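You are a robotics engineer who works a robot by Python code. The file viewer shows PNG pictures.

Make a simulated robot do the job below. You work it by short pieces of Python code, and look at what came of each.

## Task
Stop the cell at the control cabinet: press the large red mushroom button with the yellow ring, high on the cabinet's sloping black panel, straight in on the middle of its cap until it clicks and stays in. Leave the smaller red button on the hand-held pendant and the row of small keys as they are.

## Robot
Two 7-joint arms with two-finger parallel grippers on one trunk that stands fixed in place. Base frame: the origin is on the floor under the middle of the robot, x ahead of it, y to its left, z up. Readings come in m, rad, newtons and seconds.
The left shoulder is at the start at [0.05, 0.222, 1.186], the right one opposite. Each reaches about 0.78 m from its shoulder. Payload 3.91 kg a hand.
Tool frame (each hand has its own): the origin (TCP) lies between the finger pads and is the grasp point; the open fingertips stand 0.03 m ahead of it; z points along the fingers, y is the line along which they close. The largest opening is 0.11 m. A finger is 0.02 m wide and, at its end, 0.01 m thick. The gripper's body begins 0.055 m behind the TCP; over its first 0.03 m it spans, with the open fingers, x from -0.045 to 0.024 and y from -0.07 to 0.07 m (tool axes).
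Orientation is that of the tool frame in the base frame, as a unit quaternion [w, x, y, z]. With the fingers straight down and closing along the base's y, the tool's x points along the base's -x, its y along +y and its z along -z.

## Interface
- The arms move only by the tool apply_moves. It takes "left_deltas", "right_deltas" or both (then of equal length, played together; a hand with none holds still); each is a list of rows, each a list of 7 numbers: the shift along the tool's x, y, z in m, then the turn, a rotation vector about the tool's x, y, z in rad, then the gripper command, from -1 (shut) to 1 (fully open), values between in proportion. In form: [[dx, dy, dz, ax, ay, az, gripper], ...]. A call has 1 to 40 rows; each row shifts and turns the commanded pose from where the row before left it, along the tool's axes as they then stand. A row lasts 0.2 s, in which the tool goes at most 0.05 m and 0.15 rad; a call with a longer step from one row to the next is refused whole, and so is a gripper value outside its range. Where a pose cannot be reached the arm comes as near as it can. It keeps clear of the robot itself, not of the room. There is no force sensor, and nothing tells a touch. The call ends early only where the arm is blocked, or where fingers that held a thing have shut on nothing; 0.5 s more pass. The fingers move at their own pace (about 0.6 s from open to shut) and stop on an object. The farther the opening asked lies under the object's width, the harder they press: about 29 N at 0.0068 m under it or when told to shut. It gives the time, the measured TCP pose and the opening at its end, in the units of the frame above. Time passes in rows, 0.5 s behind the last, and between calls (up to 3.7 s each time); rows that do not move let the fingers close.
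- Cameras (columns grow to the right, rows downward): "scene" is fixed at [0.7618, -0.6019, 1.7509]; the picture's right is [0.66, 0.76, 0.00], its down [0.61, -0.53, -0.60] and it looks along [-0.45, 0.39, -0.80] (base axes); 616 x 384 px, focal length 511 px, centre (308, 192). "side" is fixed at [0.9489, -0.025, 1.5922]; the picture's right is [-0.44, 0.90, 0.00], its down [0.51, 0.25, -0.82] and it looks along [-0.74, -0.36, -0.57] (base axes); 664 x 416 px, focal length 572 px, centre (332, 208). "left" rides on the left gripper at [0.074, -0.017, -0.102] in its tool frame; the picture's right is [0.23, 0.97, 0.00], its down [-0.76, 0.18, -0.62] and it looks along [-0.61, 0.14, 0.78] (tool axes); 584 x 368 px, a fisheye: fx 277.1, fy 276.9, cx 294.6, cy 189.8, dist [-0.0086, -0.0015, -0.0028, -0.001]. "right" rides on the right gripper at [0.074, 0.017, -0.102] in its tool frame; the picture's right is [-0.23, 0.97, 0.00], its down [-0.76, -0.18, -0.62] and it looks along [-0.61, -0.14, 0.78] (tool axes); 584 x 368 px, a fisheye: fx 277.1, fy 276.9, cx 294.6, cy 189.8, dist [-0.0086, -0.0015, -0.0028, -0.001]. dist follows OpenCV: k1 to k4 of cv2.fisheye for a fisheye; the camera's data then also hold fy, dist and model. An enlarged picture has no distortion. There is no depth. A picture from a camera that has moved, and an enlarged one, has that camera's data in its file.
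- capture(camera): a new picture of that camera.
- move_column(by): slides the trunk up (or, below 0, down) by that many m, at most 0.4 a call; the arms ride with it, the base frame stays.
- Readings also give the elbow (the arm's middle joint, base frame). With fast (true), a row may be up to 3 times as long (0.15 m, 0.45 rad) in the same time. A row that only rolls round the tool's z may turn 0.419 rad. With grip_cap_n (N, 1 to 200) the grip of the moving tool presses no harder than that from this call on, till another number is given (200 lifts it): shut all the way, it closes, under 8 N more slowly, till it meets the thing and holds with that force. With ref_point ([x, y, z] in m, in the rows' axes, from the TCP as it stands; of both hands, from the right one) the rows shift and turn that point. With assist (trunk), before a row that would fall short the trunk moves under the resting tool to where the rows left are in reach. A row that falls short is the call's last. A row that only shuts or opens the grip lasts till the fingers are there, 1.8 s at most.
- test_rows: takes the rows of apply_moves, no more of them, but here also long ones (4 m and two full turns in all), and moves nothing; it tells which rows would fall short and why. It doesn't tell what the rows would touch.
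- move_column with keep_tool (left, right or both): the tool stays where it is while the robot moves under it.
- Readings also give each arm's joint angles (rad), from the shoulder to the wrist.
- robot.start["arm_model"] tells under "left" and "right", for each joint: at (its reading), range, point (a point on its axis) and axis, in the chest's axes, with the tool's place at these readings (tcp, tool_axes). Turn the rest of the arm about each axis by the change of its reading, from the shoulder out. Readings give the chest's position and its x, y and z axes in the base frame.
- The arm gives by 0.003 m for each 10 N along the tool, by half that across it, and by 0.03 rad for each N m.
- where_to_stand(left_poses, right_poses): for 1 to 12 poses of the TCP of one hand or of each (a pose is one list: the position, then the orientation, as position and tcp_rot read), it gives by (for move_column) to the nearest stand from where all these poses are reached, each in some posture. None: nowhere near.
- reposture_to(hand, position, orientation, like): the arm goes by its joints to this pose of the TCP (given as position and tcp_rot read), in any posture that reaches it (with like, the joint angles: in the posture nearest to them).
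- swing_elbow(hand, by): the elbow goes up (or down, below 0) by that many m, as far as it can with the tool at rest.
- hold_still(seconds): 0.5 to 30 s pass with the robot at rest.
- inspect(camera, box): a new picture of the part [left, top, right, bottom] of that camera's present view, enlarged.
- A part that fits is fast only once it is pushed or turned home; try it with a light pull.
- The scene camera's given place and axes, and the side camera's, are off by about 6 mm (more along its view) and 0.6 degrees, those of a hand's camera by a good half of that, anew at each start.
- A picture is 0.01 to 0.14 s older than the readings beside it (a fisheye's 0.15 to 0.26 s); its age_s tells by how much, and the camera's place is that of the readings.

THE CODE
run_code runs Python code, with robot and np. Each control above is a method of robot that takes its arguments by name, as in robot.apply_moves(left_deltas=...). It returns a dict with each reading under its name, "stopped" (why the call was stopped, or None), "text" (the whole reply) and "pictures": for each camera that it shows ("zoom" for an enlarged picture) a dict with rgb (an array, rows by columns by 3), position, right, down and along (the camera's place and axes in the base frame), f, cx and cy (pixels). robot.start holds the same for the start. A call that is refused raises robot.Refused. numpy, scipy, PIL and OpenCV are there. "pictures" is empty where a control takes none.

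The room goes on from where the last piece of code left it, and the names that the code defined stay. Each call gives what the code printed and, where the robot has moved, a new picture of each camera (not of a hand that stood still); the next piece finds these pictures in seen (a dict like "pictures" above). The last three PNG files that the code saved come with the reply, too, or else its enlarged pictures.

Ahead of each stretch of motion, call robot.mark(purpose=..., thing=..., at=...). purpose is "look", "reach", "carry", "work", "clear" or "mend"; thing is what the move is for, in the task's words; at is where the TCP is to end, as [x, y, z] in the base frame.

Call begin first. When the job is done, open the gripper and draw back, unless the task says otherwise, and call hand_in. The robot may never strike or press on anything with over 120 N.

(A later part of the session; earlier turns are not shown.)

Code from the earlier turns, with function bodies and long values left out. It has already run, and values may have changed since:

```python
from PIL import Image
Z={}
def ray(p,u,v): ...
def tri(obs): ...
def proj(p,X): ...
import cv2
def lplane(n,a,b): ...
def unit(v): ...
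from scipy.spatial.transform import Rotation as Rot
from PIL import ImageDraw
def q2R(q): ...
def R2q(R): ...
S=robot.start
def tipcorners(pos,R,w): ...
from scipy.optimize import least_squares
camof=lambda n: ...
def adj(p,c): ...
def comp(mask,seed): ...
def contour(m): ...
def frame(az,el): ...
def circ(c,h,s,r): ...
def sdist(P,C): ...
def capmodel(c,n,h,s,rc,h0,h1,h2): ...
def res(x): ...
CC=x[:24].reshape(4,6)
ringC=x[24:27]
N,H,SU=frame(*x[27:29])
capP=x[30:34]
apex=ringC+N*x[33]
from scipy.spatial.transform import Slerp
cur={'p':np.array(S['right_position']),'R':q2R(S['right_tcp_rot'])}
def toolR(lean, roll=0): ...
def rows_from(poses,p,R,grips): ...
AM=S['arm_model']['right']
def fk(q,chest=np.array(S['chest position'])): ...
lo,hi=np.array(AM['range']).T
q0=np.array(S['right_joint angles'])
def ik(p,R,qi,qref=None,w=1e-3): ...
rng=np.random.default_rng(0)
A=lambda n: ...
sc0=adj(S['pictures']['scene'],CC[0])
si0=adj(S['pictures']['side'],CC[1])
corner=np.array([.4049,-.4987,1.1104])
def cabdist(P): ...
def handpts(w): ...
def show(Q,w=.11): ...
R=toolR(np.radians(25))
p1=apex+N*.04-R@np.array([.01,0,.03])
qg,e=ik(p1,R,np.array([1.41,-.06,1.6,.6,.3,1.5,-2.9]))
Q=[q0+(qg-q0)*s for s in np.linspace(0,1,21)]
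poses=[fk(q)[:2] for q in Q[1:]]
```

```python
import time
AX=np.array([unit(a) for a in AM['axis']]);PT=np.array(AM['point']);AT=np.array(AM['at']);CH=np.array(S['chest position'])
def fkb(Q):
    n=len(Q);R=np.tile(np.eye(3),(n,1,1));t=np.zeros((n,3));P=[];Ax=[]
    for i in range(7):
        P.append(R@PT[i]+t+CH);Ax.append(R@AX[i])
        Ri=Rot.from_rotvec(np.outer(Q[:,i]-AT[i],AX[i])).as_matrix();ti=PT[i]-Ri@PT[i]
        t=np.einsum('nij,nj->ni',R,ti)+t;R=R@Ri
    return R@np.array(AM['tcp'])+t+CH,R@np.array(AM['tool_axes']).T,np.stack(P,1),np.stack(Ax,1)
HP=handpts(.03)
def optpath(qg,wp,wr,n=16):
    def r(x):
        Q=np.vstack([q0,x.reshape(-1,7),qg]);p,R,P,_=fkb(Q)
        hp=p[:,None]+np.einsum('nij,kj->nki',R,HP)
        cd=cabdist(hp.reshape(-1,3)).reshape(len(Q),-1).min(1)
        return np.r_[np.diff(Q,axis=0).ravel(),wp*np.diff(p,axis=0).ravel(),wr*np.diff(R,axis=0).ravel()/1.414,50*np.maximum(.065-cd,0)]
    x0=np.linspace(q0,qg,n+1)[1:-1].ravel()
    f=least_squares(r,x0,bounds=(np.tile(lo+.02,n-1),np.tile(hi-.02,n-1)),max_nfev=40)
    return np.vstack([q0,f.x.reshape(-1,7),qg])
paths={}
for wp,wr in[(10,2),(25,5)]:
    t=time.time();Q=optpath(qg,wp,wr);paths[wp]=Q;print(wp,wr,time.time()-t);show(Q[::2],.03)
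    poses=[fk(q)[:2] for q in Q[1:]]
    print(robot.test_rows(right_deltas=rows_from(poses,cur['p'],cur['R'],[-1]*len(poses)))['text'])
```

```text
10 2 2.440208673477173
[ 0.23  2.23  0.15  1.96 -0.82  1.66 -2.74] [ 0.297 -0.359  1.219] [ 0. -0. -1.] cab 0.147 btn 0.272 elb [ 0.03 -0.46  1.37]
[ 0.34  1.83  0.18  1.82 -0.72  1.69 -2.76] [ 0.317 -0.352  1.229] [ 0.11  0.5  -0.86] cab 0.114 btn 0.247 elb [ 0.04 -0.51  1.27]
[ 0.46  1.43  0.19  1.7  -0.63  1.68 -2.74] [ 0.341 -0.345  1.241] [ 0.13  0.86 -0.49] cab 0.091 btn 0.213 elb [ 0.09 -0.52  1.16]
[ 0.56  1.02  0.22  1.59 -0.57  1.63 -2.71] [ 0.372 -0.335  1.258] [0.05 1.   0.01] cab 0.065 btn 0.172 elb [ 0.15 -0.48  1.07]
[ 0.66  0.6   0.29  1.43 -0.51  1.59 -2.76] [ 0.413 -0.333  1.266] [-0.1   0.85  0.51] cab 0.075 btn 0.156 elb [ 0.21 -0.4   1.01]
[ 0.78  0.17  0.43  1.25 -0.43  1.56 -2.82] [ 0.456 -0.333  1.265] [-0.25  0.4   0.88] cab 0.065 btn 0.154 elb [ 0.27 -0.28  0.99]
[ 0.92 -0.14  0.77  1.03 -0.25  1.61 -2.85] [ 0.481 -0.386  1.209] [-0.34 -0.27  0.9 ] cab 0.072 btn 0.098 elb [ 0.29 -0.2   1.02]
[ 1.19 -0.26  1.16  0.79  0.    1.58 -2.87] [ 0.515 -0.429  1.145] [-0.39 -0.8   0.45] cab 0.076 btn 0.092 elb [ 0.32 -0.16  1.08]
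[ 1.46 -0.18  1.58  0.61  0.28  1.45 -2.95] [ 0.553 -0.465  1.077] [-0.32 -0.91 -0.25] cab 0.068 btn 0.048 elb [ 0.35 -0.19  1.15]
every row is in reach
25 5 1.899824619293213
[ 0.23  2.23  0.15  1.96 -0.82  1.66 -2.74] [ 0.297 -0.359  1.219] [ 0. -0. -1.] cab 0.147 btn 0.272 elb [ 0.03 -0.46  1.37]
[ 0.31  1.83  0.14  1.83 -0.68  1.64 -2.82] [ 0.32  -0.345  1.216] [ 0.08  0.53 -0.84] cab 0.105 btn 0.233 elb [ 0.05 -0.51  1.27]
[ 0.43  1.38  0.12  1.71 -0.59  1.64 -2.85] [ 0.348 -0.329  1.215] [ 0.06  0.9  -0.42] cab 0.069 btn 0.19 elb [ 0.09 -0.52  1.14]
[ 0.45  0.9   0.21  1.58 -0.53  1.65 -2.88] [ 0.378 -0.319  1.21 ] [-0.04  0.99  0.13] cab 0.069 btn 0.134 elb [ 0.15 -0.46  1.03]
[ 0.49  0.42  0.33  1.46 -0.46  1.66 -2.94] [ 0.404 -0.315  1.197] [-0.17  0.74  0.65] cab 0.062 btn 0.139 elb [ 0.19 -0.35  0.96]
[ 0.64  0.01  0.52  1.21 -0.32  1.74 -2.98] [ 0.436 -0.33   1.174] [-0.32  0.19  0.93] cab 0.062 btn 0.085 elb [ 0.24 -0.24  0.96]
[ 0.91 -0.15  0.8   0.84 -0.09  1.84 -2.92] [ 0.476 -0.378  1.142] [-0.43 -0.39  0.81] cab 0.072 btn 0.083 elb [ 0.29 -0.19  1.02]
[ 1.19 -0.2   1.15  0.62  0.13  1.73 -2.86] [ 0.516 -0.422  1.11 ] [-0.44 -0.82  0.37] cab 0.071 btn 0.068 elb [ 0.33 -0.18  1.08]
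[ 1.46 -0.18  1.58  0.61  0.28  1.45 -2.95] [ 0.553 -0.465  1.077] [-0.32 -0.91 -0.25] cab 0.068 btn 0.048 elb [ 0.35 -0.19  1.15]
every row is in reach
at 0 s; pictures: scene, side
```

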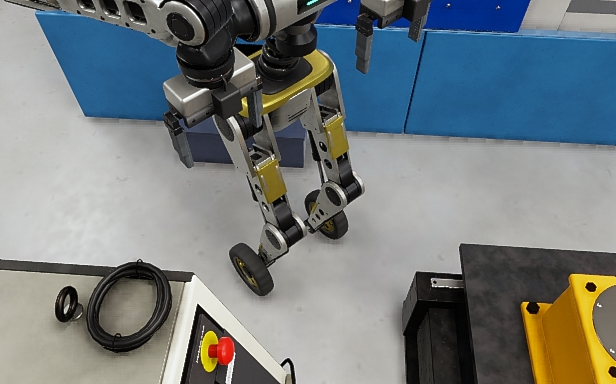

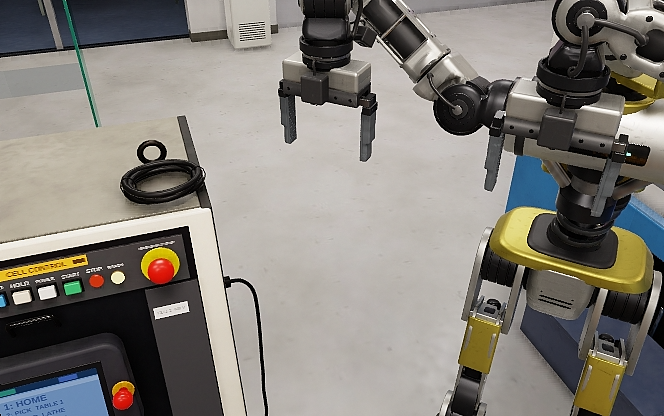

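```python
R=toolR(np.radians(25));p1=apex+N*.03-R@np.array([.01,0,.03])
qg,e=ik(p1,R,np.array([1.75,0.35,-2.45,0.7,-1.95,1.9,-2.6]));print(qg,e)
Q=np.linspace(q0,qg,17);show(Q[::2],.11)
poses=[fk(q)[:2] for q in Q[1:]]
print(robot.test_rows(right_deltas=rows_from(poses,cur['p'],cur['R'],[-1]*len(poses)))['text'])
for wp,wr in[(5,1),(10,2),(25,5)]:
    t=time.time();Q=optpath(qg,wp,wr);paths[wp]=Q;print(wp,wr,time.time()-t);show(Q[::2],.03)
    poses=[fk(q)[:2] for q in Q[1:]]
    print(robot.test_rows(right_deltas=rows_from(poses,cur['p'],cur['R'],[-1]*len(poses)))['text'])
```

```text
[ 1.7155  0.3587 -2.4505  0.6868 -1.9565  1.8792 -2.5313] 3.18441008597827e-07
[ 0.23  2.23  0.15  1.96 -0.82  1.66 -2.74] [ 0.297 -0.359  1.219] [ 0. -0. -1.] cab 0.124 btn 0.256 elb [ 0.03 -0.46  1.37]
[ 0.42  2.   -0.18  1.8  -0.96  1.69 -2.72] [ 0.307 -0.442  1.17 ] [ 0.02  0.17 -0.99] cab 0.056 btn 0.22 elb [ 0.02 -0.5   1.3 ]
[ 0.6   1.76 -0.5   1.64 -1.1   1.71 -2.69] [ 0.316 -0.486  1.084] [-0.04  0.29 -0.95] cab -0.017 btn 0.155 elb [ 0.04 -0.52  1.23]
[ 0.79  1.53 -0.83  1.48 -1.25  1.74 -2.66] [ 0.33  -0.489  0.989] [-0.19  0.35 -0.92] cab -0.048 btn 0.089 elb [ 0.08 -0.52  1.18]
[ 0.97  1.29 -1.15  1.32 -1.39  1.77 -2.64] [ 0.349 -0.468  0.912] [-0.37  0.28 -0.88] cab -0.057 btn 0.09 elb [ 0.14 -0.5   1.14]
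[ 1.16  1.06 -1.48  1.16 -1.53  1.8  -2.61] [ 0.374 -0.451  0.869] [-0.53  0.06 -0.85] cab -0.061 btn 0.12 elb [ 0.2  -0.47  1.12]
[ 1.34  0.83 -1.8   1.01 -1.67  1.82 -2.58] [ 0.415 -0.455  0.872] [-0.57 -0.29 -0.77] cab -0.039 btn 0.08 elb [ 0.26 -0.43  1.13]
[ 1.53  0.59 -2.13  0.85 -1.81  1.85 -2.56] [ 0.478 -0.472  0.936] [-0.48 -0.66 -0.58] cab -0.044 btn 0.054 elb [ 0.31 -0.37  1.16]
[ 1.72  0.36 -2.45  0.69 -1.96  1.88 -2.53] [ 0.546 -0.472  1.074] [-0.32 -0.91 -0.25] cab 0.058 btn 0.073 elb [ 0.33 -0.32  1.21]
every row is in reach
5 1 1.6395115852355957
[ 0.23  2.23  0.15  1.96 -0.82  1.66 -2.74] [ 0.297 -0.359  1.219] [ 0. -0. -1.] cab 0.147 btn 0.272 elb [ 0.03 -0.46  1.37]
[ 0.39  1.91 -0.11  1.98 -0.8   1.69 -2.56] [ 0.284 -0.361  1.153] [-0.11  0.34 -0.94] cab 0.088 btn 0.225 elb [ 0.03 -0.5   1.28]
[ 0.59  1.61 -0.42  1.93 -0.81  1.73 -2.38] [ 0.292 -0.336  1.091] [-0.25  0.56 -0.79] cab 0.065 btn 0.189 elb [ 0.06 -0.52  1.2 ]
[ 0.79  1.33 -0.75  1.79 -0.86  1.75 -2.3 ] [ 0.321 -0.298  1.037] [-0.38  0.65 -0.66] cab 0.065 btn 0.154 elb [ 0.12 -0.51  1.14]
[ 1.04  1.1  -1.04  1.61 -0.99  1.77 -2.27] [ 0.368 -0.268  0.998] [-0.45  0.57 -0.69] cab 0.065 btn 0.142 elb [ 0.18 -0.48  1.12]
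[ 1.3   0.95 -1.32  1.35 -1.19  1.84 -2.32] [ 0.426 -0.296  0.975] [-0.44  0.35 -0.83] cab 0.066 btn 0.102 elb [ 0.23 -0.45  1.14]
[ 1.53  0.77 -1.63  1.12 -1.45  1.88 -2.38] [ 0.479 -0.344  0.976] [-0.4  -0.04 -0.92] cab 0.078 btn 0.091 elb [ 0.28 -0.42  1.18]
[ 1.7   0.55 -1.99  0.91 -1.72  1.88 -2.46] [ 0.526 -0.401  1.011] [-0.33 -0.54 -0.77] cab 0.065 btn 0.092 elb [ 0.31 -0.36  1.21]
[ 1.72  0.36 -2.45  0.69 -1.96  1.88 -2.53] [ 0.546 -0.472  1.074] [-0.32 -0.91 -0.25] cab 0.058 btn 0.04 elb [ 0.33 -0.32  1.21]
every row is in reach
10 2 2.12912654876709
[ 0.23  2.23  0.15  1.96 -0.82  1.66 -2.74] [ 0.297 -0.359  1.219] [ 0. -0. -1.] cab 0.147 btn 0.272 elb [ 0.03 -0.46  1.37]
[ 0.48  1.92  0.    2.07 -1.06  1.67 -2.57] [ 0.302 -0.378  1.185] [ 0.16  0.06 -0.99] cab 0.111 btn 0.244 elb [ 0.02 -0.5   1.28]
[ 0.84  1.63 -0.28  2.11 -1.31  1.78 -2.42] [ 0.324 -0.384  1.157] [ 0.24  0.06 -0.97] cab 0.082 btn 0.212 elb [ 0.05 -0.52  1.21]
[ 1.21  1.41 -0.65  2.06 -1.53  1.91 -2.3 ] [ 0.364 -0.38   1.141] [ 0.24 -0.03 -0.97] cab 0.065 btn 0.18 elb [ 0.11 -0.51  1.18]
[ 1.5   1.24 -1.06  1.9  -1.71  1.96 -2.27] [ 0.412 -0.381  1.125] [ 0.17 -0.17 -0.97] cab 0.067 btn 0.142 elb [ 0.16 -0.5   1.19]
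[ 1.73  1.04 -1.45  1.66 -1.82  1.98 -2.28] [ 0.461 -0.389  1.11 ] [ 0.05 -0.36 -0.93] cab 0.065 btn 0.106 elb [ 0.21 -0.47  1.21]
[ 1.85  0.82 -1.8   1.37 -1.91  1.99 -2.34] [ 0.5   -0.41   1.097] [-0.11 -0.59 -0.8 ] cab 0.065 btn 0.074 elb [ 0.26 -0.43  1.24]
[ 1.85  0.57 -2.13  1.04 -1.95  1.95 -2.43] [ 0.529 -0.438  1.085] [-0.24 -0.79 -0.56] cab 0.065 btn 0.053 elb [ 0.3  -0.37  1.25]
[ 1.72  0.36 -2.45  0.69 -1.96  1.88 -2.53] [ 0.546 -0.472  1.074] [-0.32 -0.91 -0.25] cab 0.058 btn 0.04 elb [ 0.33 -0.32  1.21]
right hand would fall short: row 14, 15, 16 (row 14: joint 1, 2 at its end (1 is at the shoulder); short by 0.011 m and 0.087 rad; another posture of the arm reaches the last pose; with assist the robot looks for a place from which the rows are in reach)
25 5 2.7913806438446045
[ 0.23  2.23  0.15  1.96 -0.82  1.66 -2.74] [ 0.297 -0.359  1.219] [ 0. -0. -1.] cab 0.147 btn 0.272 elb [ 0.03 -0.46  1.37]
[ 0.46  1.84  0.07  2.11 -1.19  1.74 -2.59] [ 0.307 -0.383  1.178] [ 0.19 -0.02 -0.98] cab 0.109 btn 0.233 elb [ 0.03 -0.51  1.27]
[ 1.12  1.45 -0.52  2.13 -1.54  1.99 -2.49] [ 0.34  -0.39   1.151] [ 0.24 -0.12 -0.96] cab 0.085 btn 0.193 elb [ 0.1  -0.52  1.18]
[ 1.58  1.32 -1.11  2.05 -1.73  1.99 -2.43] [ 0.384 -0.388  1.136] [ 0.22 -0.27 -0.94] cab 0.068 btn 0.156 elb [ 0.14 -0.51  1.2 ]
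[ 1.86  1.13 -1.55  1.89 -1.84  1.99 -2.37] [ 0.428 -0.385  1.127] [ 0.14 -0.45 -0.88] cab 0.064 btn 0.129 elb [ 0.19 -0.48  1.23]
[ 1.95  0.93 -1.83  1.67 -1.91  1.99 -2.35] [ 0.468 -0.394  1.117] [ 0.03 -0.62 -0.78] cab 0.064 btn 0.104 elb [ 0.23 -0.45  1.25]
[ 1.95  0.75 -2.04  1.42 -1.97  1.98 -2.37] [ 0.499 -0.417  1.104] [-0.09 -0.77 -0.63] cab 0.065 btn 0.077 elb [ 0.27 -0.41  1.26]
[ 1.88  0.56 -2.24  1.11 -1.98  1.94 -2.42] [ 0.526 -0.442  1.09 ] [-0.21 -0.87 -0.45] cab 0.065 btn 0.058 elb [ 0.3  -0.37  1.25]
[ 1.72  0.36 -2.45  0.69 -1.96  1.88 -2.53] [ 0.546 -0.472  1.074] [-0.32 -0.91 -0.25] cab 0.058 btn 0.04 elb [ 0.33 -0.32  1.21]
right hand would fall short: row 14, 15, 16 (row 14: joint 1, 2 at its end (1 is at the shoulder); short by 0.014 m and 0.087 rad; another posture of the arm reaches the last pose; with assist the robot looks for a place from which the rows are in reach)
at 0 s; pictures: scene, side
```

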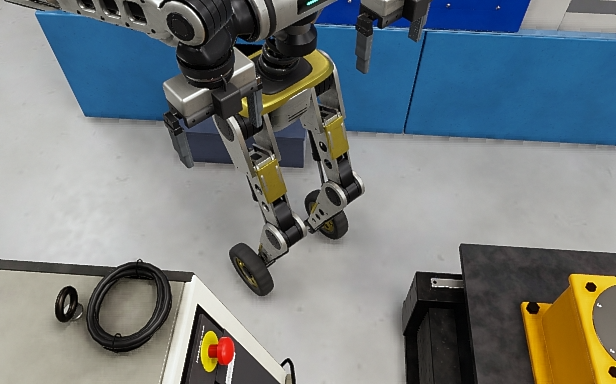

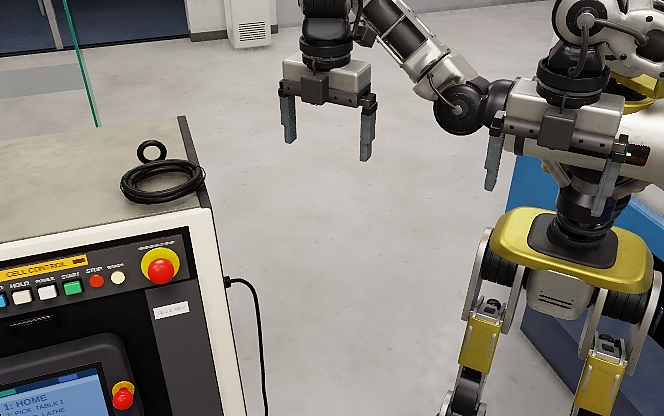

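```python
LEAN=np.radians(22);Rg=toolR(LEAN);CP=np.array([.0095,0,.03]);pg=apex+N*.025-Rg@CP
def curve(c1,c2,tilt,delay,n=200):
    s=np.linspace(0,1,n)[:,None];p0=cur['p']
    P=(1-s)**3*p0+3*s*(1-s)**2*c1+3*s*s*(1-s)*c2+s**3*pg
    rv=Rot.from_matrix(Rg@cur['R'].T).as_rotvec()
    r1=np.array(tilt);r2=rv*delay+r1*.5
    RV=3*s*(1-s)**2*r1+3*s*s*(1-s)*r2+s**3*rv
    return P,Rot.from_rotvec(RV).as_matrix()@cur['R']
def resample(P,R,dp=.035,dr=.12):
    dl=np.linalg.norm(np.diff(P,axis=0),axis=1);da=(Rot.from_matrix(R[1:])*Rot.from_matrix(R[:-1]).inv()).magnitude()
    c=np.r_[0,np.cumsum(np.maximum(dl/dp,da/dr))];n=int(np.ceil(c[-1]));u=np.linspace(0,c[-1],n+1)[1:]
    return list(zip(np.c_[[np.interp(u,c,P[:,k]) for k in range(3)]].T,Slerp(c,Rot.from_matrix(R))(u).as_matrix())),dl.sum(),da.sum()
def clear(P,R):
    hp=P[:,None]+np.einsum('nij,kj->nki',R,handpts(0));return cabdist(hp.reshape(-1,3)).min()
out=[]
for z1 in[1.12,1.05,.98]:
  for tilt in[(0,0,0),(.3,.1,0),(.6,.2,0)]:
    c1=np.array([.31,-.33,z1]);c2=np.array([.50,-.33,min(1.06,z1+.03)])
    P,R=curve(c1,c2,tilt,.3);poses,L,An=resample(P,R)
    ps=poses+[(pg-N*.025*k,Rg) for k in(1,2)]
    t=robot.test_rows(right_deltas=rows_from(ps,cur['p'],cur['R'],[-1]*len(ps)))['text']
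    print(z1,tilt,len(poses),round(L,3),round(An,2),clear(P,R).round(3),t[:120])
```

```text
1.12 (0, 0, 0) 14 0.367 1.39 0.053 right hand would fall short: row 11, 12, 13, 14 (row 11: joint 1, 2 at its end (1 is at the shoulder); short by 0.021 m 
1.12 (0.3, 0.1, 0) 16 0.367 1.57 0.053 right hand would fall short: row 12, 13, 14, 15, 16 (row 12: joint 1, 2 at its end (1 is at the shoulder); short by 0.01
1.12 (0.6, 0.2, 0) 17 0.367 1.85 0.053 right hand would fall short: row 13, 14, 15, 16, 17 (row 13: joint 1, 2 at its end (1 is at the shoulder); short by 0.01
1.05 (0, 0, 0) 15 0.389 1.39 0.053 right hand would fall short: row 11, 12, 13, 14, 15 (row 11: joint 1, 2 at its end (1 is at the shoulder); short by 0.00
1.05 (0.3, 0.1, 0) 16 0.389 1.57 0.053 right hand would fall short: row 12, 13, 14, 15, 16 (row 12: joint 1, 2 at its end (1 is at the shoulder); short by 0.00
1.05 (0.6, 0.2, 0) 18 0.389 1.85 0.053 right hand would fall short: row 14, 15, 16, 17, 18 (row 14: joint 1, 2 at its end (1 is at the shoulder); short by 0.01
0.98 (0, 0, 0) 16 0.435 1.39 0.053 right hand would fall short: row 12, 13, 14, 15, 16 (row 12: joint 1, 2 at its end (1 is at the shoulder); short by 0.01
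0.98 (0.3, 0.1, 0) 17 0.435 1.57 0.053 right hand would fall short: row 13, 14, 15, 16, 17 (row 13: joint 1, 2 at its end (1 is at the shoulder); short by 0.01
0.98 (0.6, 0.2, 0) 19 0.435 1.85 0.05 right hand would fall short: row 14, 15, 16, 17, 18, 19 (row 14: joint 1, 2 at its end (1 is at the shoulder); short by
at 0 s; pictures: scene, side
```

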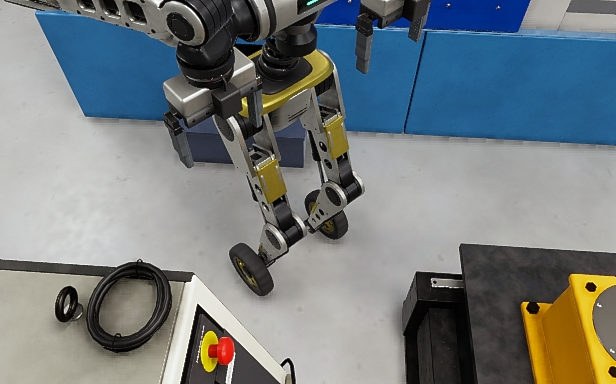

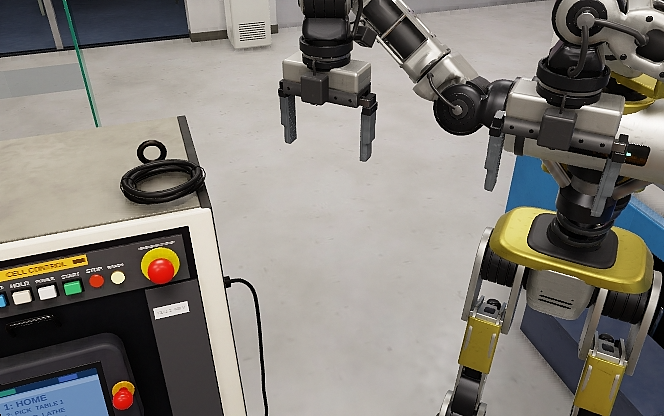

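```python
from scipy.interpolate import CubicSpline
qg,e=ik(pg,Rg,np.array([1.7,0.3,-2.4,0.6,-1.95,1.9,-2.6]));print(qg,e)
cands={}
for wp,wr in[(5,1),(7,1),(10,1),(15,1),(5,1.5),(7,1.5),(3,2),(5,2),(2,3),(4,3),(10,.5),(20,.5)]:
    Q=optpath(qg,wp,wr);Qf=CubicSpline(np.linspace(0,1,len(Q)),Q)(np.linspace(0,1,200));P,R,J,_=fkb(Qf)
    P=P+np.linspace(1,0,200)[:,None]*(cur['p']-P[0])
    poses,L,An=resample(P,R,.04,.135);cands[wp,wr]=(poses,P,R,Qf)
    ps=poses+[(pg-N*.025*k,Rg) for k in(1,2)]
    t=robot.test_rows(right_deltas=rows_from(ps,cur['p'],cur['R'],[-1]*len(ps)))['text'] if len(ps)<=40 else 'long'
    print(wp,wr,len(poses),round(L,3),round(An,2),clear(P,R).round(3),P[:,2].min().round(3),t[:100])
```

```text
[ 1.6722  0.341  -2.423   0.5817 -1.9625  1.8965 -2.5816] 1.7763936229510078e-07
5 1 26 0.656 3.18 0.053 0.946 every row is in reach
7 1 26 0.548 3.28 0.053 1.003 every row is in reach
10 1 26 0.464 3.42 0.053 1.053 every row is in reach
15 1 23 0.358 2.99 0.053 1.072 right hand would fall short: row 18, 19, 20, 21, 22, 23 (row 18: joint 1, 2 at its end (1 is at the 
5 1.5 23 0.613 2.68 0.053 0.961 every row is in reach
7 1.5 21 0.485 2.57 0.053 1.028 right hand would fall short: row 15, 16, 17, 18, 19, 20, 21 (row 15: joint 1, 2 at its end (1 is at 
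3 2 18 0.631 1.73 0.053 0.936 every row is in reach
5 2 18 0.554 2.02 0.053 0.98 every row is in reach
2 3 22 0.822 1.79 0.053 0.834 every row is in reach
4 3 18 0.651 1.54 0.053 0.922 every row is in reach
10 0.5 28 0.416 3.67 0.053 1.072 every row is in reach
20 0.5 33 0.376 4.43 0.053 1.072 every row is in reach
at 0 s; pictures: scene, side
```

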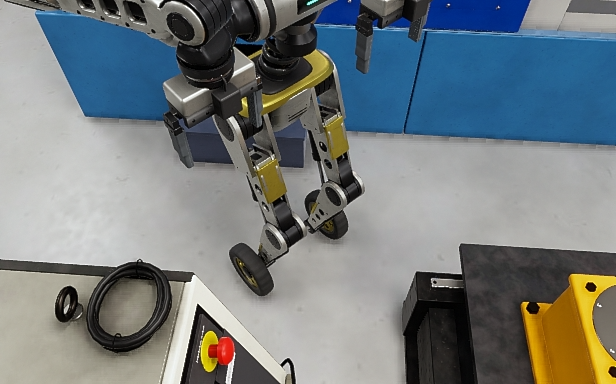

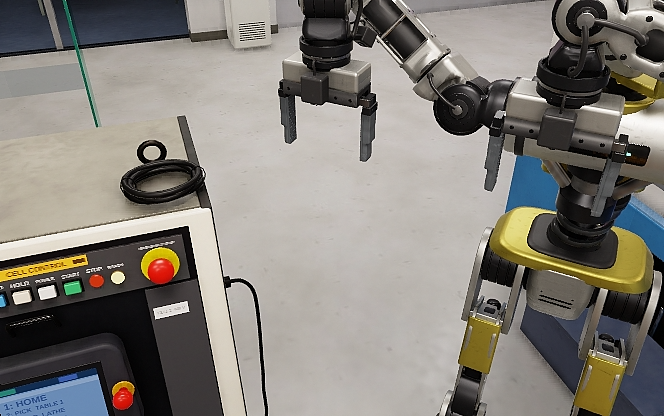

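```python
Q=optpath(qg,4,2);Qf=CubicSpline(np.linspace(0,1,len(Q)),Q)(np.linspace(0,1,200));P,R,J,_=fkb(Qf)
s=np.linspace(0,1,200)
P=P+(1-s)[:,None]*(cur['p']-P[0])+s[:,None]*(pg-P[-1])+np.outer(np.sin(np.pi*s)*.015,[0,1,0])
poses,L,An=resample(P,R,.036,.12)
pend=np.array([.6208,-.5234,.9043])
print('pendant button above panel',(pend-ringC)@N, (pend-ringC)@H)
for p,r in poses:
    hp=p+handpts(0)@r.T
    print(p.round(3),r[:,2].round(2),'cab',cabdist(hp).min().round(3),'btn',np.linalg.norm(hp-apex,axis=1).min().round(3),'pend',np.linalg.norm(hp-pend,axis=1).min().round(3))
fa=(J[:,3,None]*(1-np.linspace(0,1,10))[None,:,None]+J[:,5,None]*np.linspace(0,1,10)[None,:,None]).reshape(-1,3)
print('forearm',cabdist(fa).min(),L,An)
ps=poses+[(pg-N*.025*k,Rg) for k in(1,2)]
print(robot.test_rows(right_deltas=rows_from(ps,cur['p'],cur['R'],[-1]*len(ps)))['text'])
W=Image.new('RGB',(1280,416))
for c,o in((sc0,0),(si0,616)):
    im=Image.fromarray(c['rgb']);d=ImageDraw.Draw(im);d.line([tuple(a) for a in proj(c,P+R[:,:,2]*.03)],fill=(0,255,0));W.paste(im,(o,0))
W.save('path.png')
```

```text
pendant button above panel 0.06316656708591932 0.08540124423763536
[ 0.286 -0.372  1.198] [-0.05  0.08 -1.  ] cab 0.118 btn 0.263 pend 0.442
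[ 0.279 -0.38   1.172] [-0.1   0.16 -0.98] cab 0.094 btn 0.244 pend 0.43
[ 0.275 -0.378  1.14 ] [-0.14  0.24 -0.96] cab 0.083 btn 0.226 pend 0.407
[ 0.278 -0.364  1.109] [-0.19  0.29 -0.94] cab 0.075 btn 0.213 pend 0.385
[ 0.285 -0.347  1.08 ] [-0.22  0.31 -0.92] cab 0.073 btn 0.202 pend 0.365
[ 0.298 -0.329  1.053] [-0.25  0.33 -0.91] cab 0.075 btn 0.186 pend 0.345
[ 0.313 -0.311  1.027] [-0.27  0.33 -0.9 ] cab 0.076 btn 0.171 pend 0.326
[ 0.331 -0.293  1.004] [-0.29  0.31 -0.9 ] cab 0.078 btn 0.162 pend 0.309
[ 0.355 -0.283  0.981] [-0.31  0.28 -0.91] cab 0.078 btn 0.152 pend 0.288
[ 0.383 -0.286  0.961] [-0.32  0.23 -0.92] cab 0.075 btn 0.138 pend 0.261
[ 0.413 -0.29   0.944] [-0.34  0.15 -0.93] cab 0.073 btn 0.129 pend 0.235
[ 0.439 -0.298  0.936] [-0.36  0.04 -0.93] cab 0.076 btn 0.127 pend 0.215
[ 0.459 -0.308  0.935] [-0.37 -0.07 -0.93] cab 0.083 btn 0.128 pend 0.2
[ 0.474 -0.322  0.937] [-0.37 -0.18 -0.91] cab 0.093 btn 0.126 pend 0.191
[ 0.488 -0.335  0.943] [-0.37 -0.29 -0.88] cab 0.091 btn 0.121 pend 0.187
[ 0.5   -0.348  0.954] [-0.37 -0.4  -0.84] cab 0.085 btn 0.115 pend 0.189
[ 0.511 -0.361  0.967] [-0.37 -0.49 -0.79] cab 0.082 btn 0.113 pend 0.183
[ 0.52  -0.377  0.981] [-0.37 -0.59 -0.72] cab 0.077 btn 0.113 pend 0.169
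[ 0.528 -0.394  0.997] [-0.37 -0.67 -0.65] cab 0.074 btn 0.115 pend 0.158
[ 0.534 -0.411  1.016] [-0.36 -0.74 -0.56] cab 0.073 btn 0.089 pend 0.151
[ 0.539 -0.429  1.035] [-0.37 -0.81 -0.46] cab 0.069 btn 0.065 pend 0.152
[ 0.542 -0.45   1.055] [-0.37 -0.86 -0.36] cab 0.063 btn 0.043 pend 0.158
[ 0.544 -0.476  1.072] [-0.37 -0.89 -0.26] cab 0.053 btn 0.028 pend 0.147
forearm 0.11162101466278007 0.6603327040912663 2.1914309653628368
every row is in reach
at 0 s; pictures: scene, side, path.png
```

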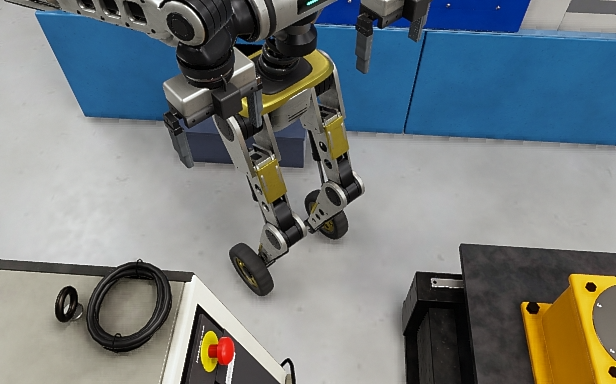

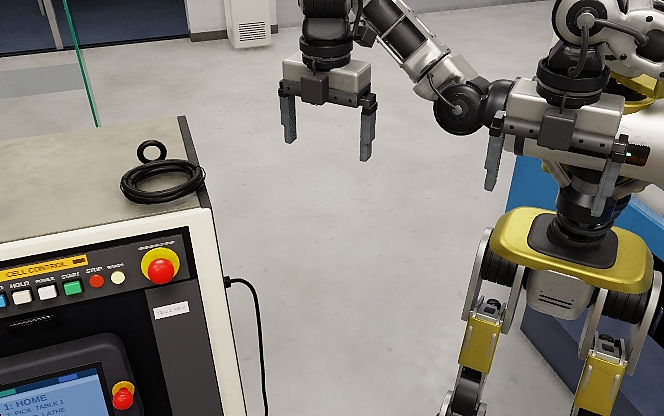

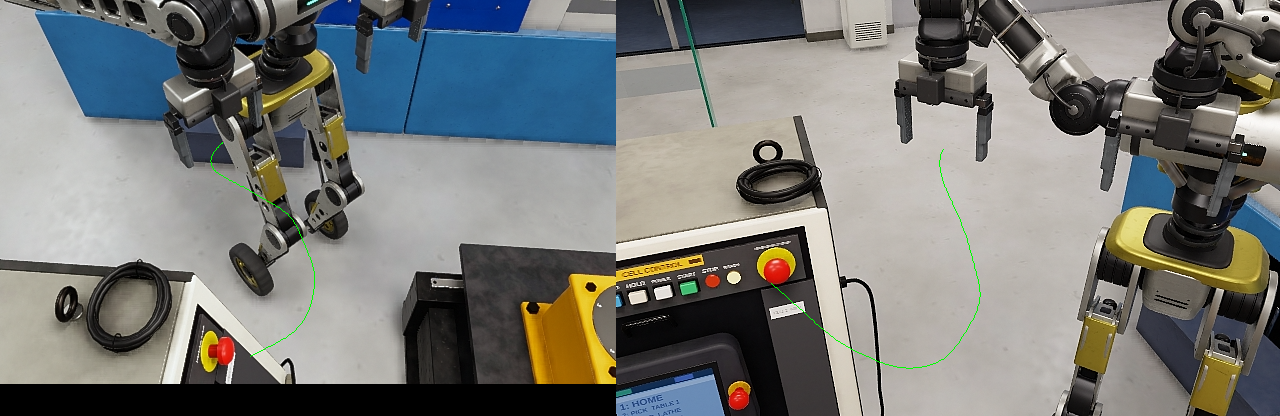

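```python
def build(wp,wr):
    Q=optpath(qg,wp,wr);Qf=CubicSpline(np.linspace(0,1,len(Q)),Q)(np.linspace(0,1,200));P,R,J,_=fkb(Qf)
    s=np.linspace(0,1,200);P=P+(1-s)[:,None]*(cur['p']-P[0])+s[:,None]*(pg-P[-1])
    poses,L,An=resample(P,R,.036,.12)
    # ease the last step
    (pa,Ra),(pb,Rb)=poses[-2:];poses=poses[:-1]+[(pa+(pb-pa)*.65,Slerp([0,1],Rot.from_matrix([Ra,Rb]))(.65).as_matrix()),(pg,Rg)]
    ps=poses+[(pg-N*.025*k,Rg) for k in(1,2)]
    ok='every row' in robot.test_rows(right_deltas=rows_from(ps,cur['p'],cur['R'],[-1]*len(ps)))['text']
    print(wp,wr,ok,L,An,clear(P,R));return poses,ok and clear(P,R)>.05
_,okm=build(5.6,2)
poses,ok=build(5 if okm else 4.4,2)
assert ok
robot.mark(purpose='reach',thing='large red mushroom button',at=[float(a) for a in pg])
r=robot.apply_moves(right_deltas=rows_from(poses,cur['p'],cur['R'],[-1]*len(poses)))
print(r['text']);last=r
print(pg,R2q(Rg))
for name,cam,box in [('a_scene','scene',[190,310,300,384]),('a_side','side',[110,225,220,305]),('a_right','right',[220,100,370,230])]:
    p=robot.inspect(camera=cam,box=box)['pictures']['zoom']; Z[name]=p
    Image.fromarray(p['rgb']).save(name+'.png')
```

```text
5.6 2 True 0.5348632954583992 2.0714698043005835 0.052552018626756285
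5 2 True 0.5542515090318872 2.016601302746375 0.052552018626756285
t: 5.3
left_position: [0.3366, -0.057, 1.2462]
left_tcp_rot: [0.001, 0.001, 1.0, 0.001]
left_grip_width: 0.11
left_joint angles: [2.101, 0.04, -1.339, 1.417, 2.08, -1.869, 1.518]
left_elbow: [0.3037, 0.2163, 1.342]
right_position: [0.5455, -0.4762, 1.0698]
right_tcp_rot: [-0.085, 0.195, 0.767, -0.606]
right_grip_width: 0.0
right_joint angles: [1.599, 0.379, -2.154, 0.555, -2.227, 1.95, -2.623]
right_elbow: [0.3343, -0.3176, 1.1848]
right joints allow a turn about the tool's z of: [5.585, -0.349]
trunk travel left (down, up): [-0.428, 0.054]
chest position: [-0.0002, -0.0005, 1.1875]
chest axes: [[1.0, 0.0, -0.0001], [0.0, 1.0, 0.0], [0.0001, 0.0, 1.0]]
[ 0.5438 -0.4762  1.0724] [np.float64(-0.08562563568216788), np.float64(0.19417021786519256), np.float64(0.76804917168297), np.float64(-0.6042074535168462)]
at 5 s; pictures: scene, right, side, a_scene.png, a_side.png, a_right.png
```

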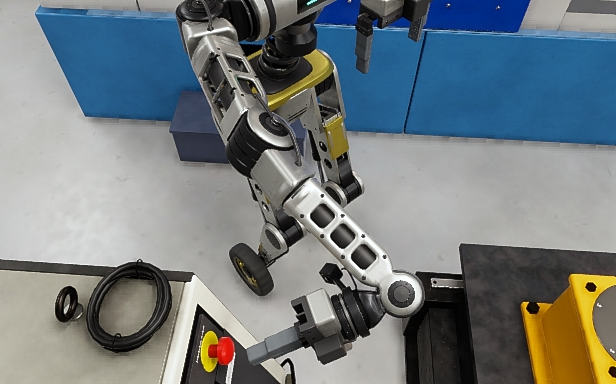

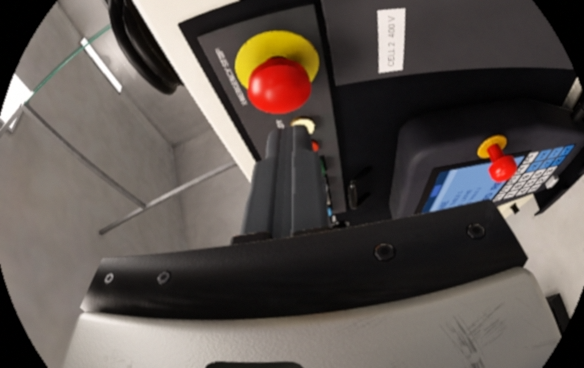

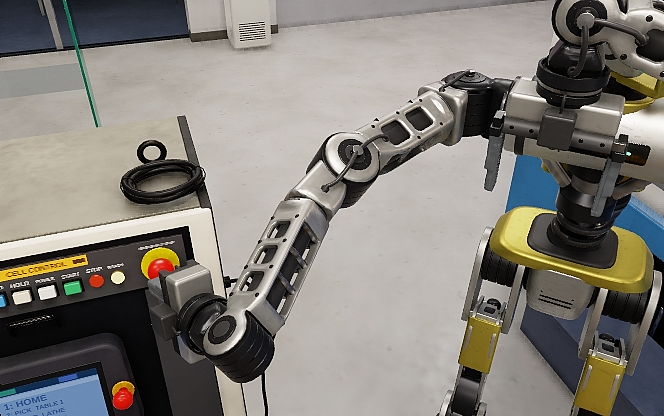

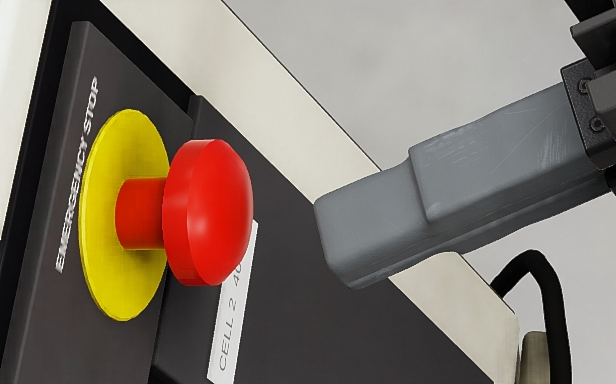

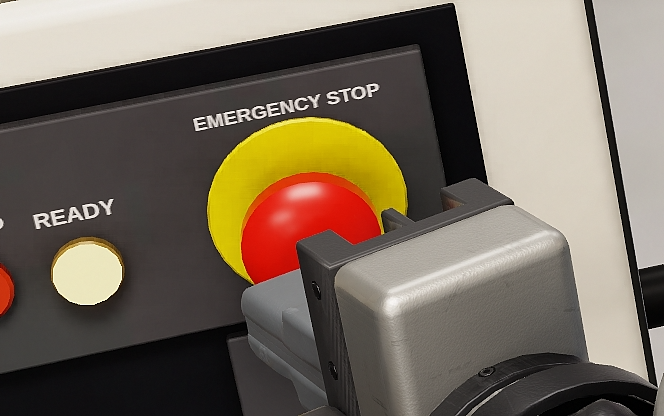

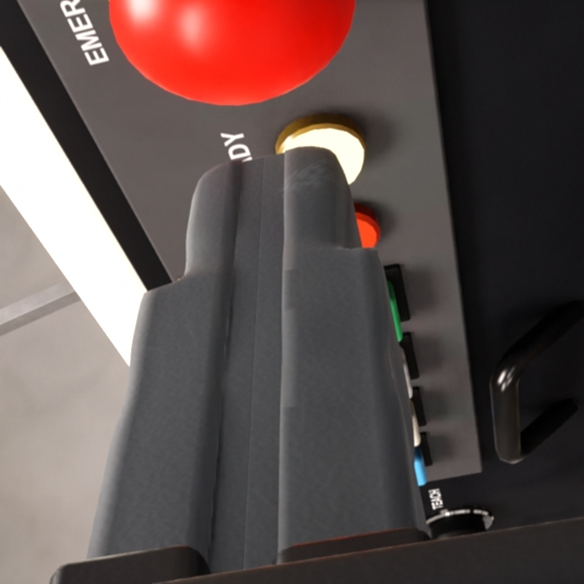

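```python
def overlay(r,fn,depth=0):
    p=np.array(r['right_position']);R=q2R(r['right_tcp_rot'])
    tip=p+R@CP;print('tip rel apex (N,H,S) mm',(1000*np.array([(tip-apex)@v for v in(N,H,SU)])).round(1))
    W=Image.new('RGB',(1250,800))
    for cam,box,ci,o in [('scene',[190,310,300,384],0,(0,0)),('side',[110,225,220,305],1,(0,384)),('right',[215,15,355,165],3,(664,0))]:
        z=robot.inspect(camera=cam,box=box)['pictures']['zoom'];Z[fn+cam]=z
        c=adj(z,CC[ci]) if ci<2 else z
        im=Image.fromarray(z['rgb']);d=ImageDraw.Draw(im)
        for u,v in proj(c,np.vstack([circ(ringC,H,SU,.027),capmodel(ringC-N*depth,N,H,SU,*capP)[:144]])):d.point((u,v),fill=(0,255,255))
        sq=np.array([p+R@[a,b,.03] for a,b in[(.01,.01),(.01,-.01),(-.01,-.01),(-.01,.01),(.01,.01)]])
        d.line([tuple(a) for a in proj(c,sq)],fill=(255,0,255))
        d.line([tuple(a) for a in proj(c,np.array([apex,apex+N*.025]))],fill=(0,255,0))
        u,v=proj(c,tip)[0];d.ellipse((u-2,v-2,u+2,v+2),fill=(255,0,255))
        W.paste(im,o)
    W.save(fn+'.png')
c=robot.capture(camera='right');print(c['text'],c['pictures']['right']['position'])
overlay(last,'pre')
```

```text
taken [ 0.5173 -0.3534  1.0715]
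tip rel apex (N,H,S) mm [25.4  1.2 -2.7]
at 5 s; pictures: pre.png
```

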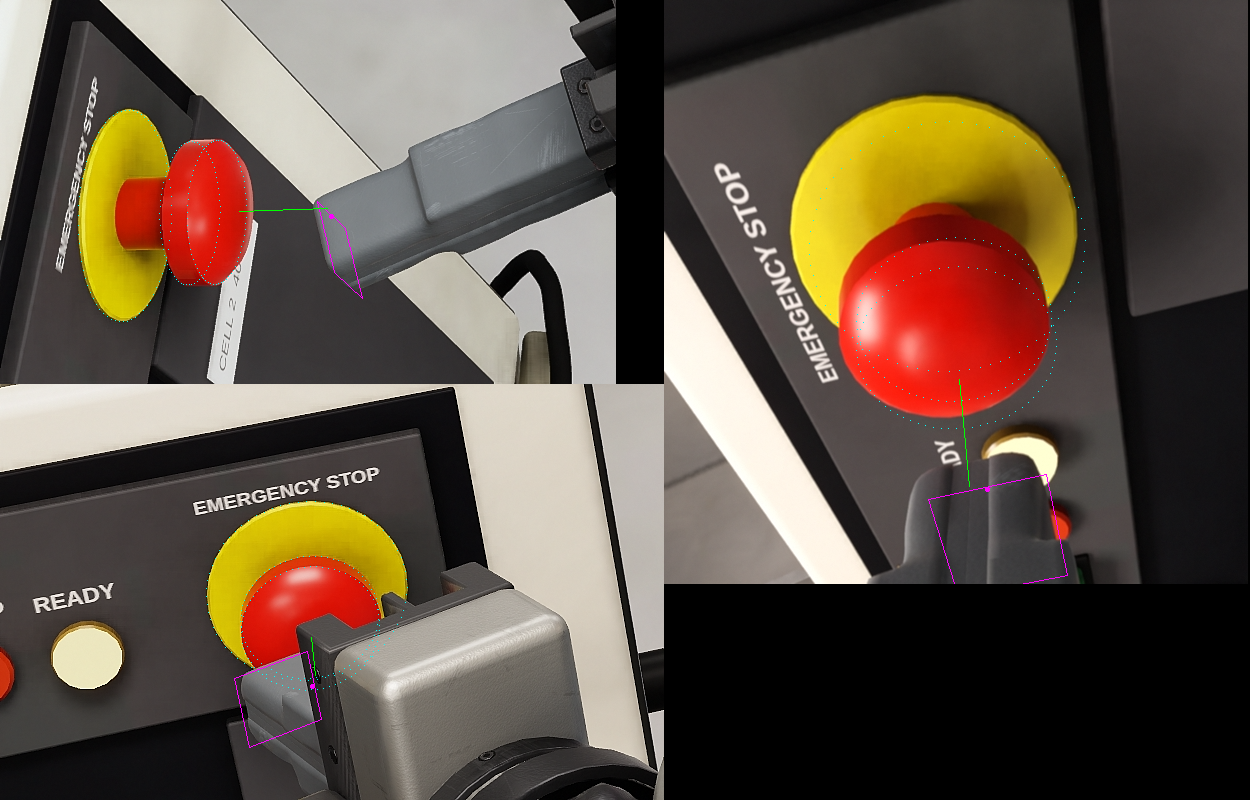

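```python
p=np.array(last['right_position']);R=q2R(last['right_tcp_rot'])
touch=apex-Rg@CP
ds=[.016,.007,.001,-.004,-.009,-.014,-.018]
poses=[(touch+N*d,Rg) for d in ds]
rows=rows_from(poses,p,Rg,[-1]*len(poses))
t=robot.test_rows(right_deltas=rows)['text'];print(t);assert 'every row' in t
robot.mark(purpose='work',thing='large red mushroom button',at=[float(a) for a in poses[-1][0]])
last=robot.apply_moves(right_deltas=rows);print(last['text'])
overlay(last,'press')
```

```text
every row is in reach
t: 7.0
left_position: [0.3386, -0.0546, 1.2454]
left_tcp_rot: [0.0, 0.001, 1.0, 0.0]
left_grip_width: 0.11
left_joint angles: [2.101, 0.04, -1.339, 1.417, 2.08, -1.869, 1.518]
left_elbow: [0.3037, 0.2163, 1.342]
right_position: [0.5213, -0.4959, 1.0657]
right_tcp_rot: [-0.077, 0.19, 0.768, -0.606]
right_grip_width: 0.0
right_joint angles: [1.663, 0.541, -2.161, 0.836, -2.234, 1.986, -2.515]
right_elbow: [0.3148, -0.3616, 1.1982]
right joints allow a turn about the tool's z of: [5.411, -0.524]
trunk travel left (down, up): [-0.428, 0.054]
chest position: [0.0013, 0.0019, 1.1871]
chest axes: [[1.0, 0.0001, -0.0016], [-0.0001, 1.0, -0.002], [0.0016, 0.002, 1.0]]
tip rel apex (N,H,S) mm [-5.5 -1.3  1.8]
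at 7 s; pictures: scene, right, side, press.png
```

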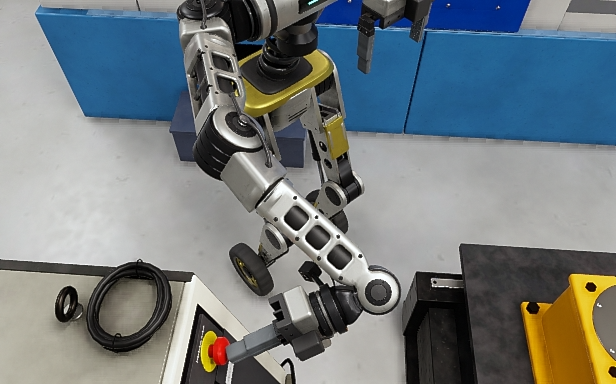

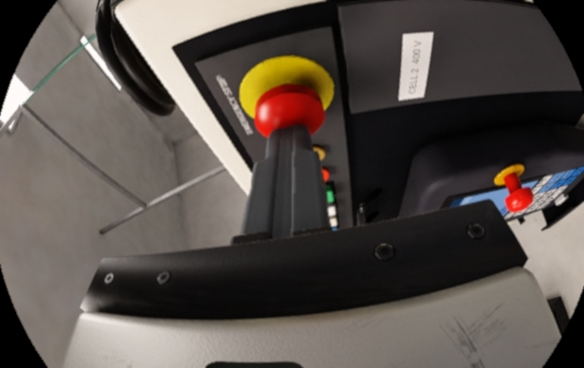

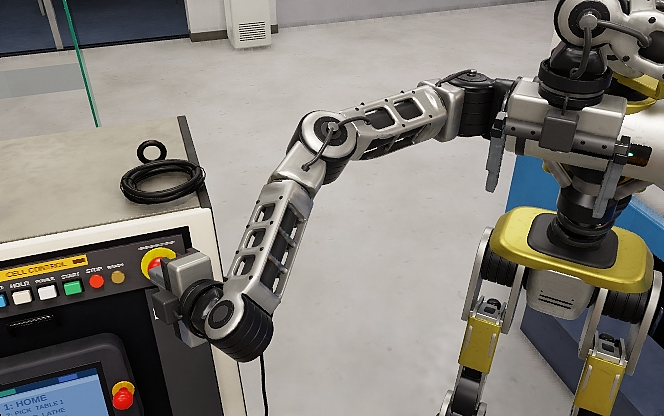

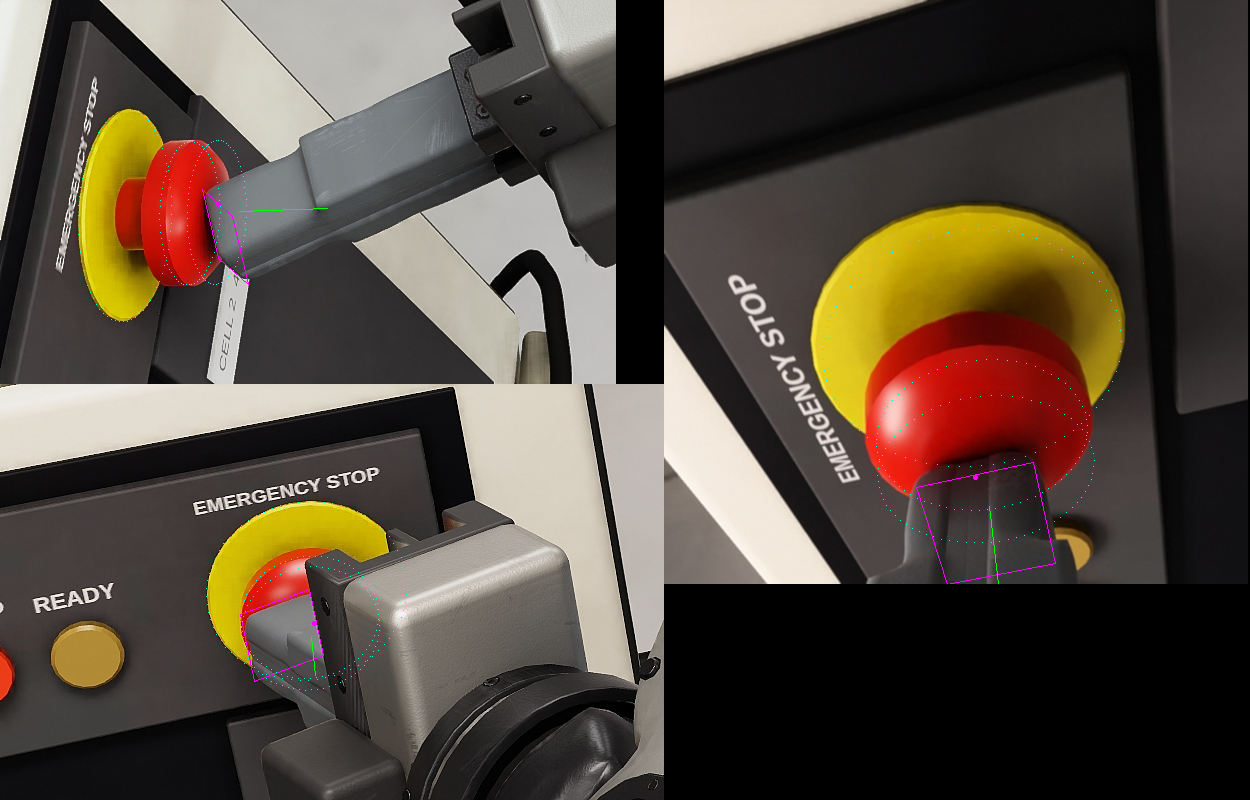

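```python
p=np.array(last['right_position']);R=q2R(last['right_tcp_rot'])
b=touch+N*.02
tg=[touch+N*.006,b,b+[0,.025,.008],b+[-.008,.055,.016],b+[-.018,.082,.022],b+[-.023,.095,.025]]
rows=rows_from([(a,R) for a in tg],p,R,[-1,-1,-.3,.5,1,1])
t=robot.test_rows(right_deltas=rows)['text'];print(t);assert 'every row' in t
robot.mark(purpose='clear',thing='large red mushroom button',at=[float(a) for a in tg[-1]])
last=robot.apply_moves(right_deltas=rows);print(last['text'])
overlay(last,'after')
z=robot.inspect(camera='side',box=[0,190,260,416])['pictures']['zoom']
Image.fromarray(np.hstack([Z['siw']['rgb'],z['rgb']])).save('cmp.png')
for k in['prescene','pressscene','afterscene']:
    im=Z[k]['rgb'];hsv=cv2.cvtColor(im,cv2.COLOR_RGB2HSV);m=comp(((hsv[...,0]<12)|(hsv[...,0]>170))&(hsv[...,1]>110)&(hsv[...,2]>70),(185,230))
    c=contour(m);c=c[(c[:,1]<168)|(c[:,1]>268)];cam=adj(Z[k],CC[0])
    print(k,'depth mm',1000*least_squares(lambda d:sdist(proj(cam,capmodel(ringC-N*d[0],N,H,SU,*capP)),c),[.003],x_scale=.001).x)
```

```text
right hand would fall short: row 6 (row 6: joint 3, 6 at its end (1 is at the shoulder); short by 0.015 m and 0.0 rad; another posture of the arm reaches the last pose; with assist the robot looks for a place from which the rows are in reach)
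Traceback (most recent call last):
  File "code18", line 5, in <module>
    t=robot.test_rows(right_deltas=rows)['text'];print(t);assert 'every row' in t
                                                                 ^^^^^^^^^^^^^^^^
AssertionError
at 7 s; pictures: scene, side
```

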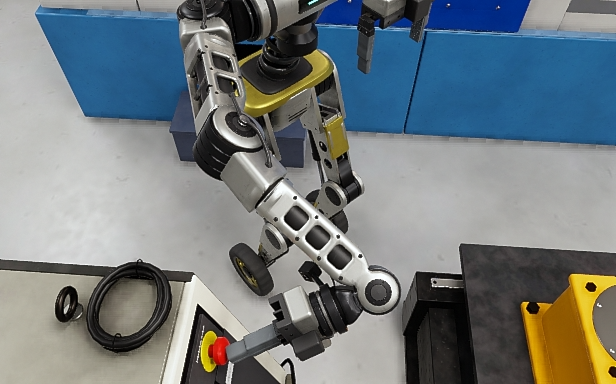

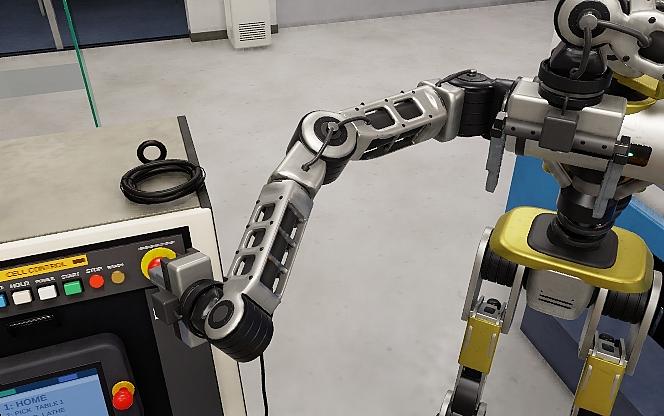

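```python
tg=[touch+N*.006,b,b+[.012,.025,.008],b+[.022,.055,.016],b+[.028,.082,.022],b+[.03,.095,.025]]
yaw=[0,0,.1,.2,.28,.32]
rows=rows_from([(a,Rot.from_rotvec([0,0,y]).as_matrix()@R) for a,y in zip(tg,yaw)],p,R,[-1,-1,-.3,.5,1,1])
t=robot.test_rows(right_deltas=rows)['text'];print(t);assert 'every row' in t
robot.mark(purpose='clear',thing='large red mushroom button',at=[float(a) for a in tg[-1]])
last=robot.apply_moves(right_deltas=rows);print(last['text'])
overlay(last,'after')
z=robot.inspect(camera='side',box=[0,190,260,416])['pictures']['zoom']
Image.fromarray(np.hstack([Z['siw']['rgb'],z['rgb']])).save('cmp.png')
for k in['prescene','pressscene','afterscene']:
    im=Z[k]['rgb'];hsv=cv2.cvtColor(im,cv2.COLOR_RGB2HSV);m=comp(((hsv[...,0]<12)|(hsv[...,0]>170))&(hsv[...,1]>110)&(hsv[...,2]>70),(185,230))
    c=contour(m);c=c[(c[:,1]<168)|(c[:,1]>268)];cam=adj(Z[k],CC[0])
    print(k,'depth mm',1000*least_squares(lambda d:sdist(proj(cam,capmodel(ringC-N*d[0],N,H,SU,*capP)),c),[.003],x_scale=.001).x)
```

```text
every row is in reach
t: 8.7
left_position: [0.3382, -0.0559, 1.2467]
left_tcp_rot: [0.001, 0.001, 1.0, 0.001]
left_grip_width: 0.11
left_joint angles: [2.101, 0.04, -1.337, 1.415, 2.08, -1.869, 1.518]
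left_elbow: [0.3037, 0.2163, 1.342]
right_position: [0.5632, -0.3932, 1.0947]
right_tcp_rot: [0.013, 0.069, 0.788, -0.611]
right_grip_width: 0.11
right_joint angles: [1.758, 0.414, -2.15, 1.04, -2.255, 1.993, -2.525]
right_elbow: [0.3271, -0.3256, 1.2269]
right joints allow a turn about the tool's z of: [5.411, -0.524]
trunk travel left (down, up): [-0.428, 0.054]
chest position: [-0.0005, 0.0001, 1.1875]
chest axes: [[1.0, 0.0, 0.0], [0.0, 1.0, 0.0], [0.0, 0.0, 1.0]]
tip rel apex (N,H,S) mm [102.9 -35.6   1. ]
prescene depth mm [0.0736]
pressscene depth mm [5.8842]
afterscene depth mm [5.85]
at 9 s; pictures: scene, right, side, after.png, cmp.png
```

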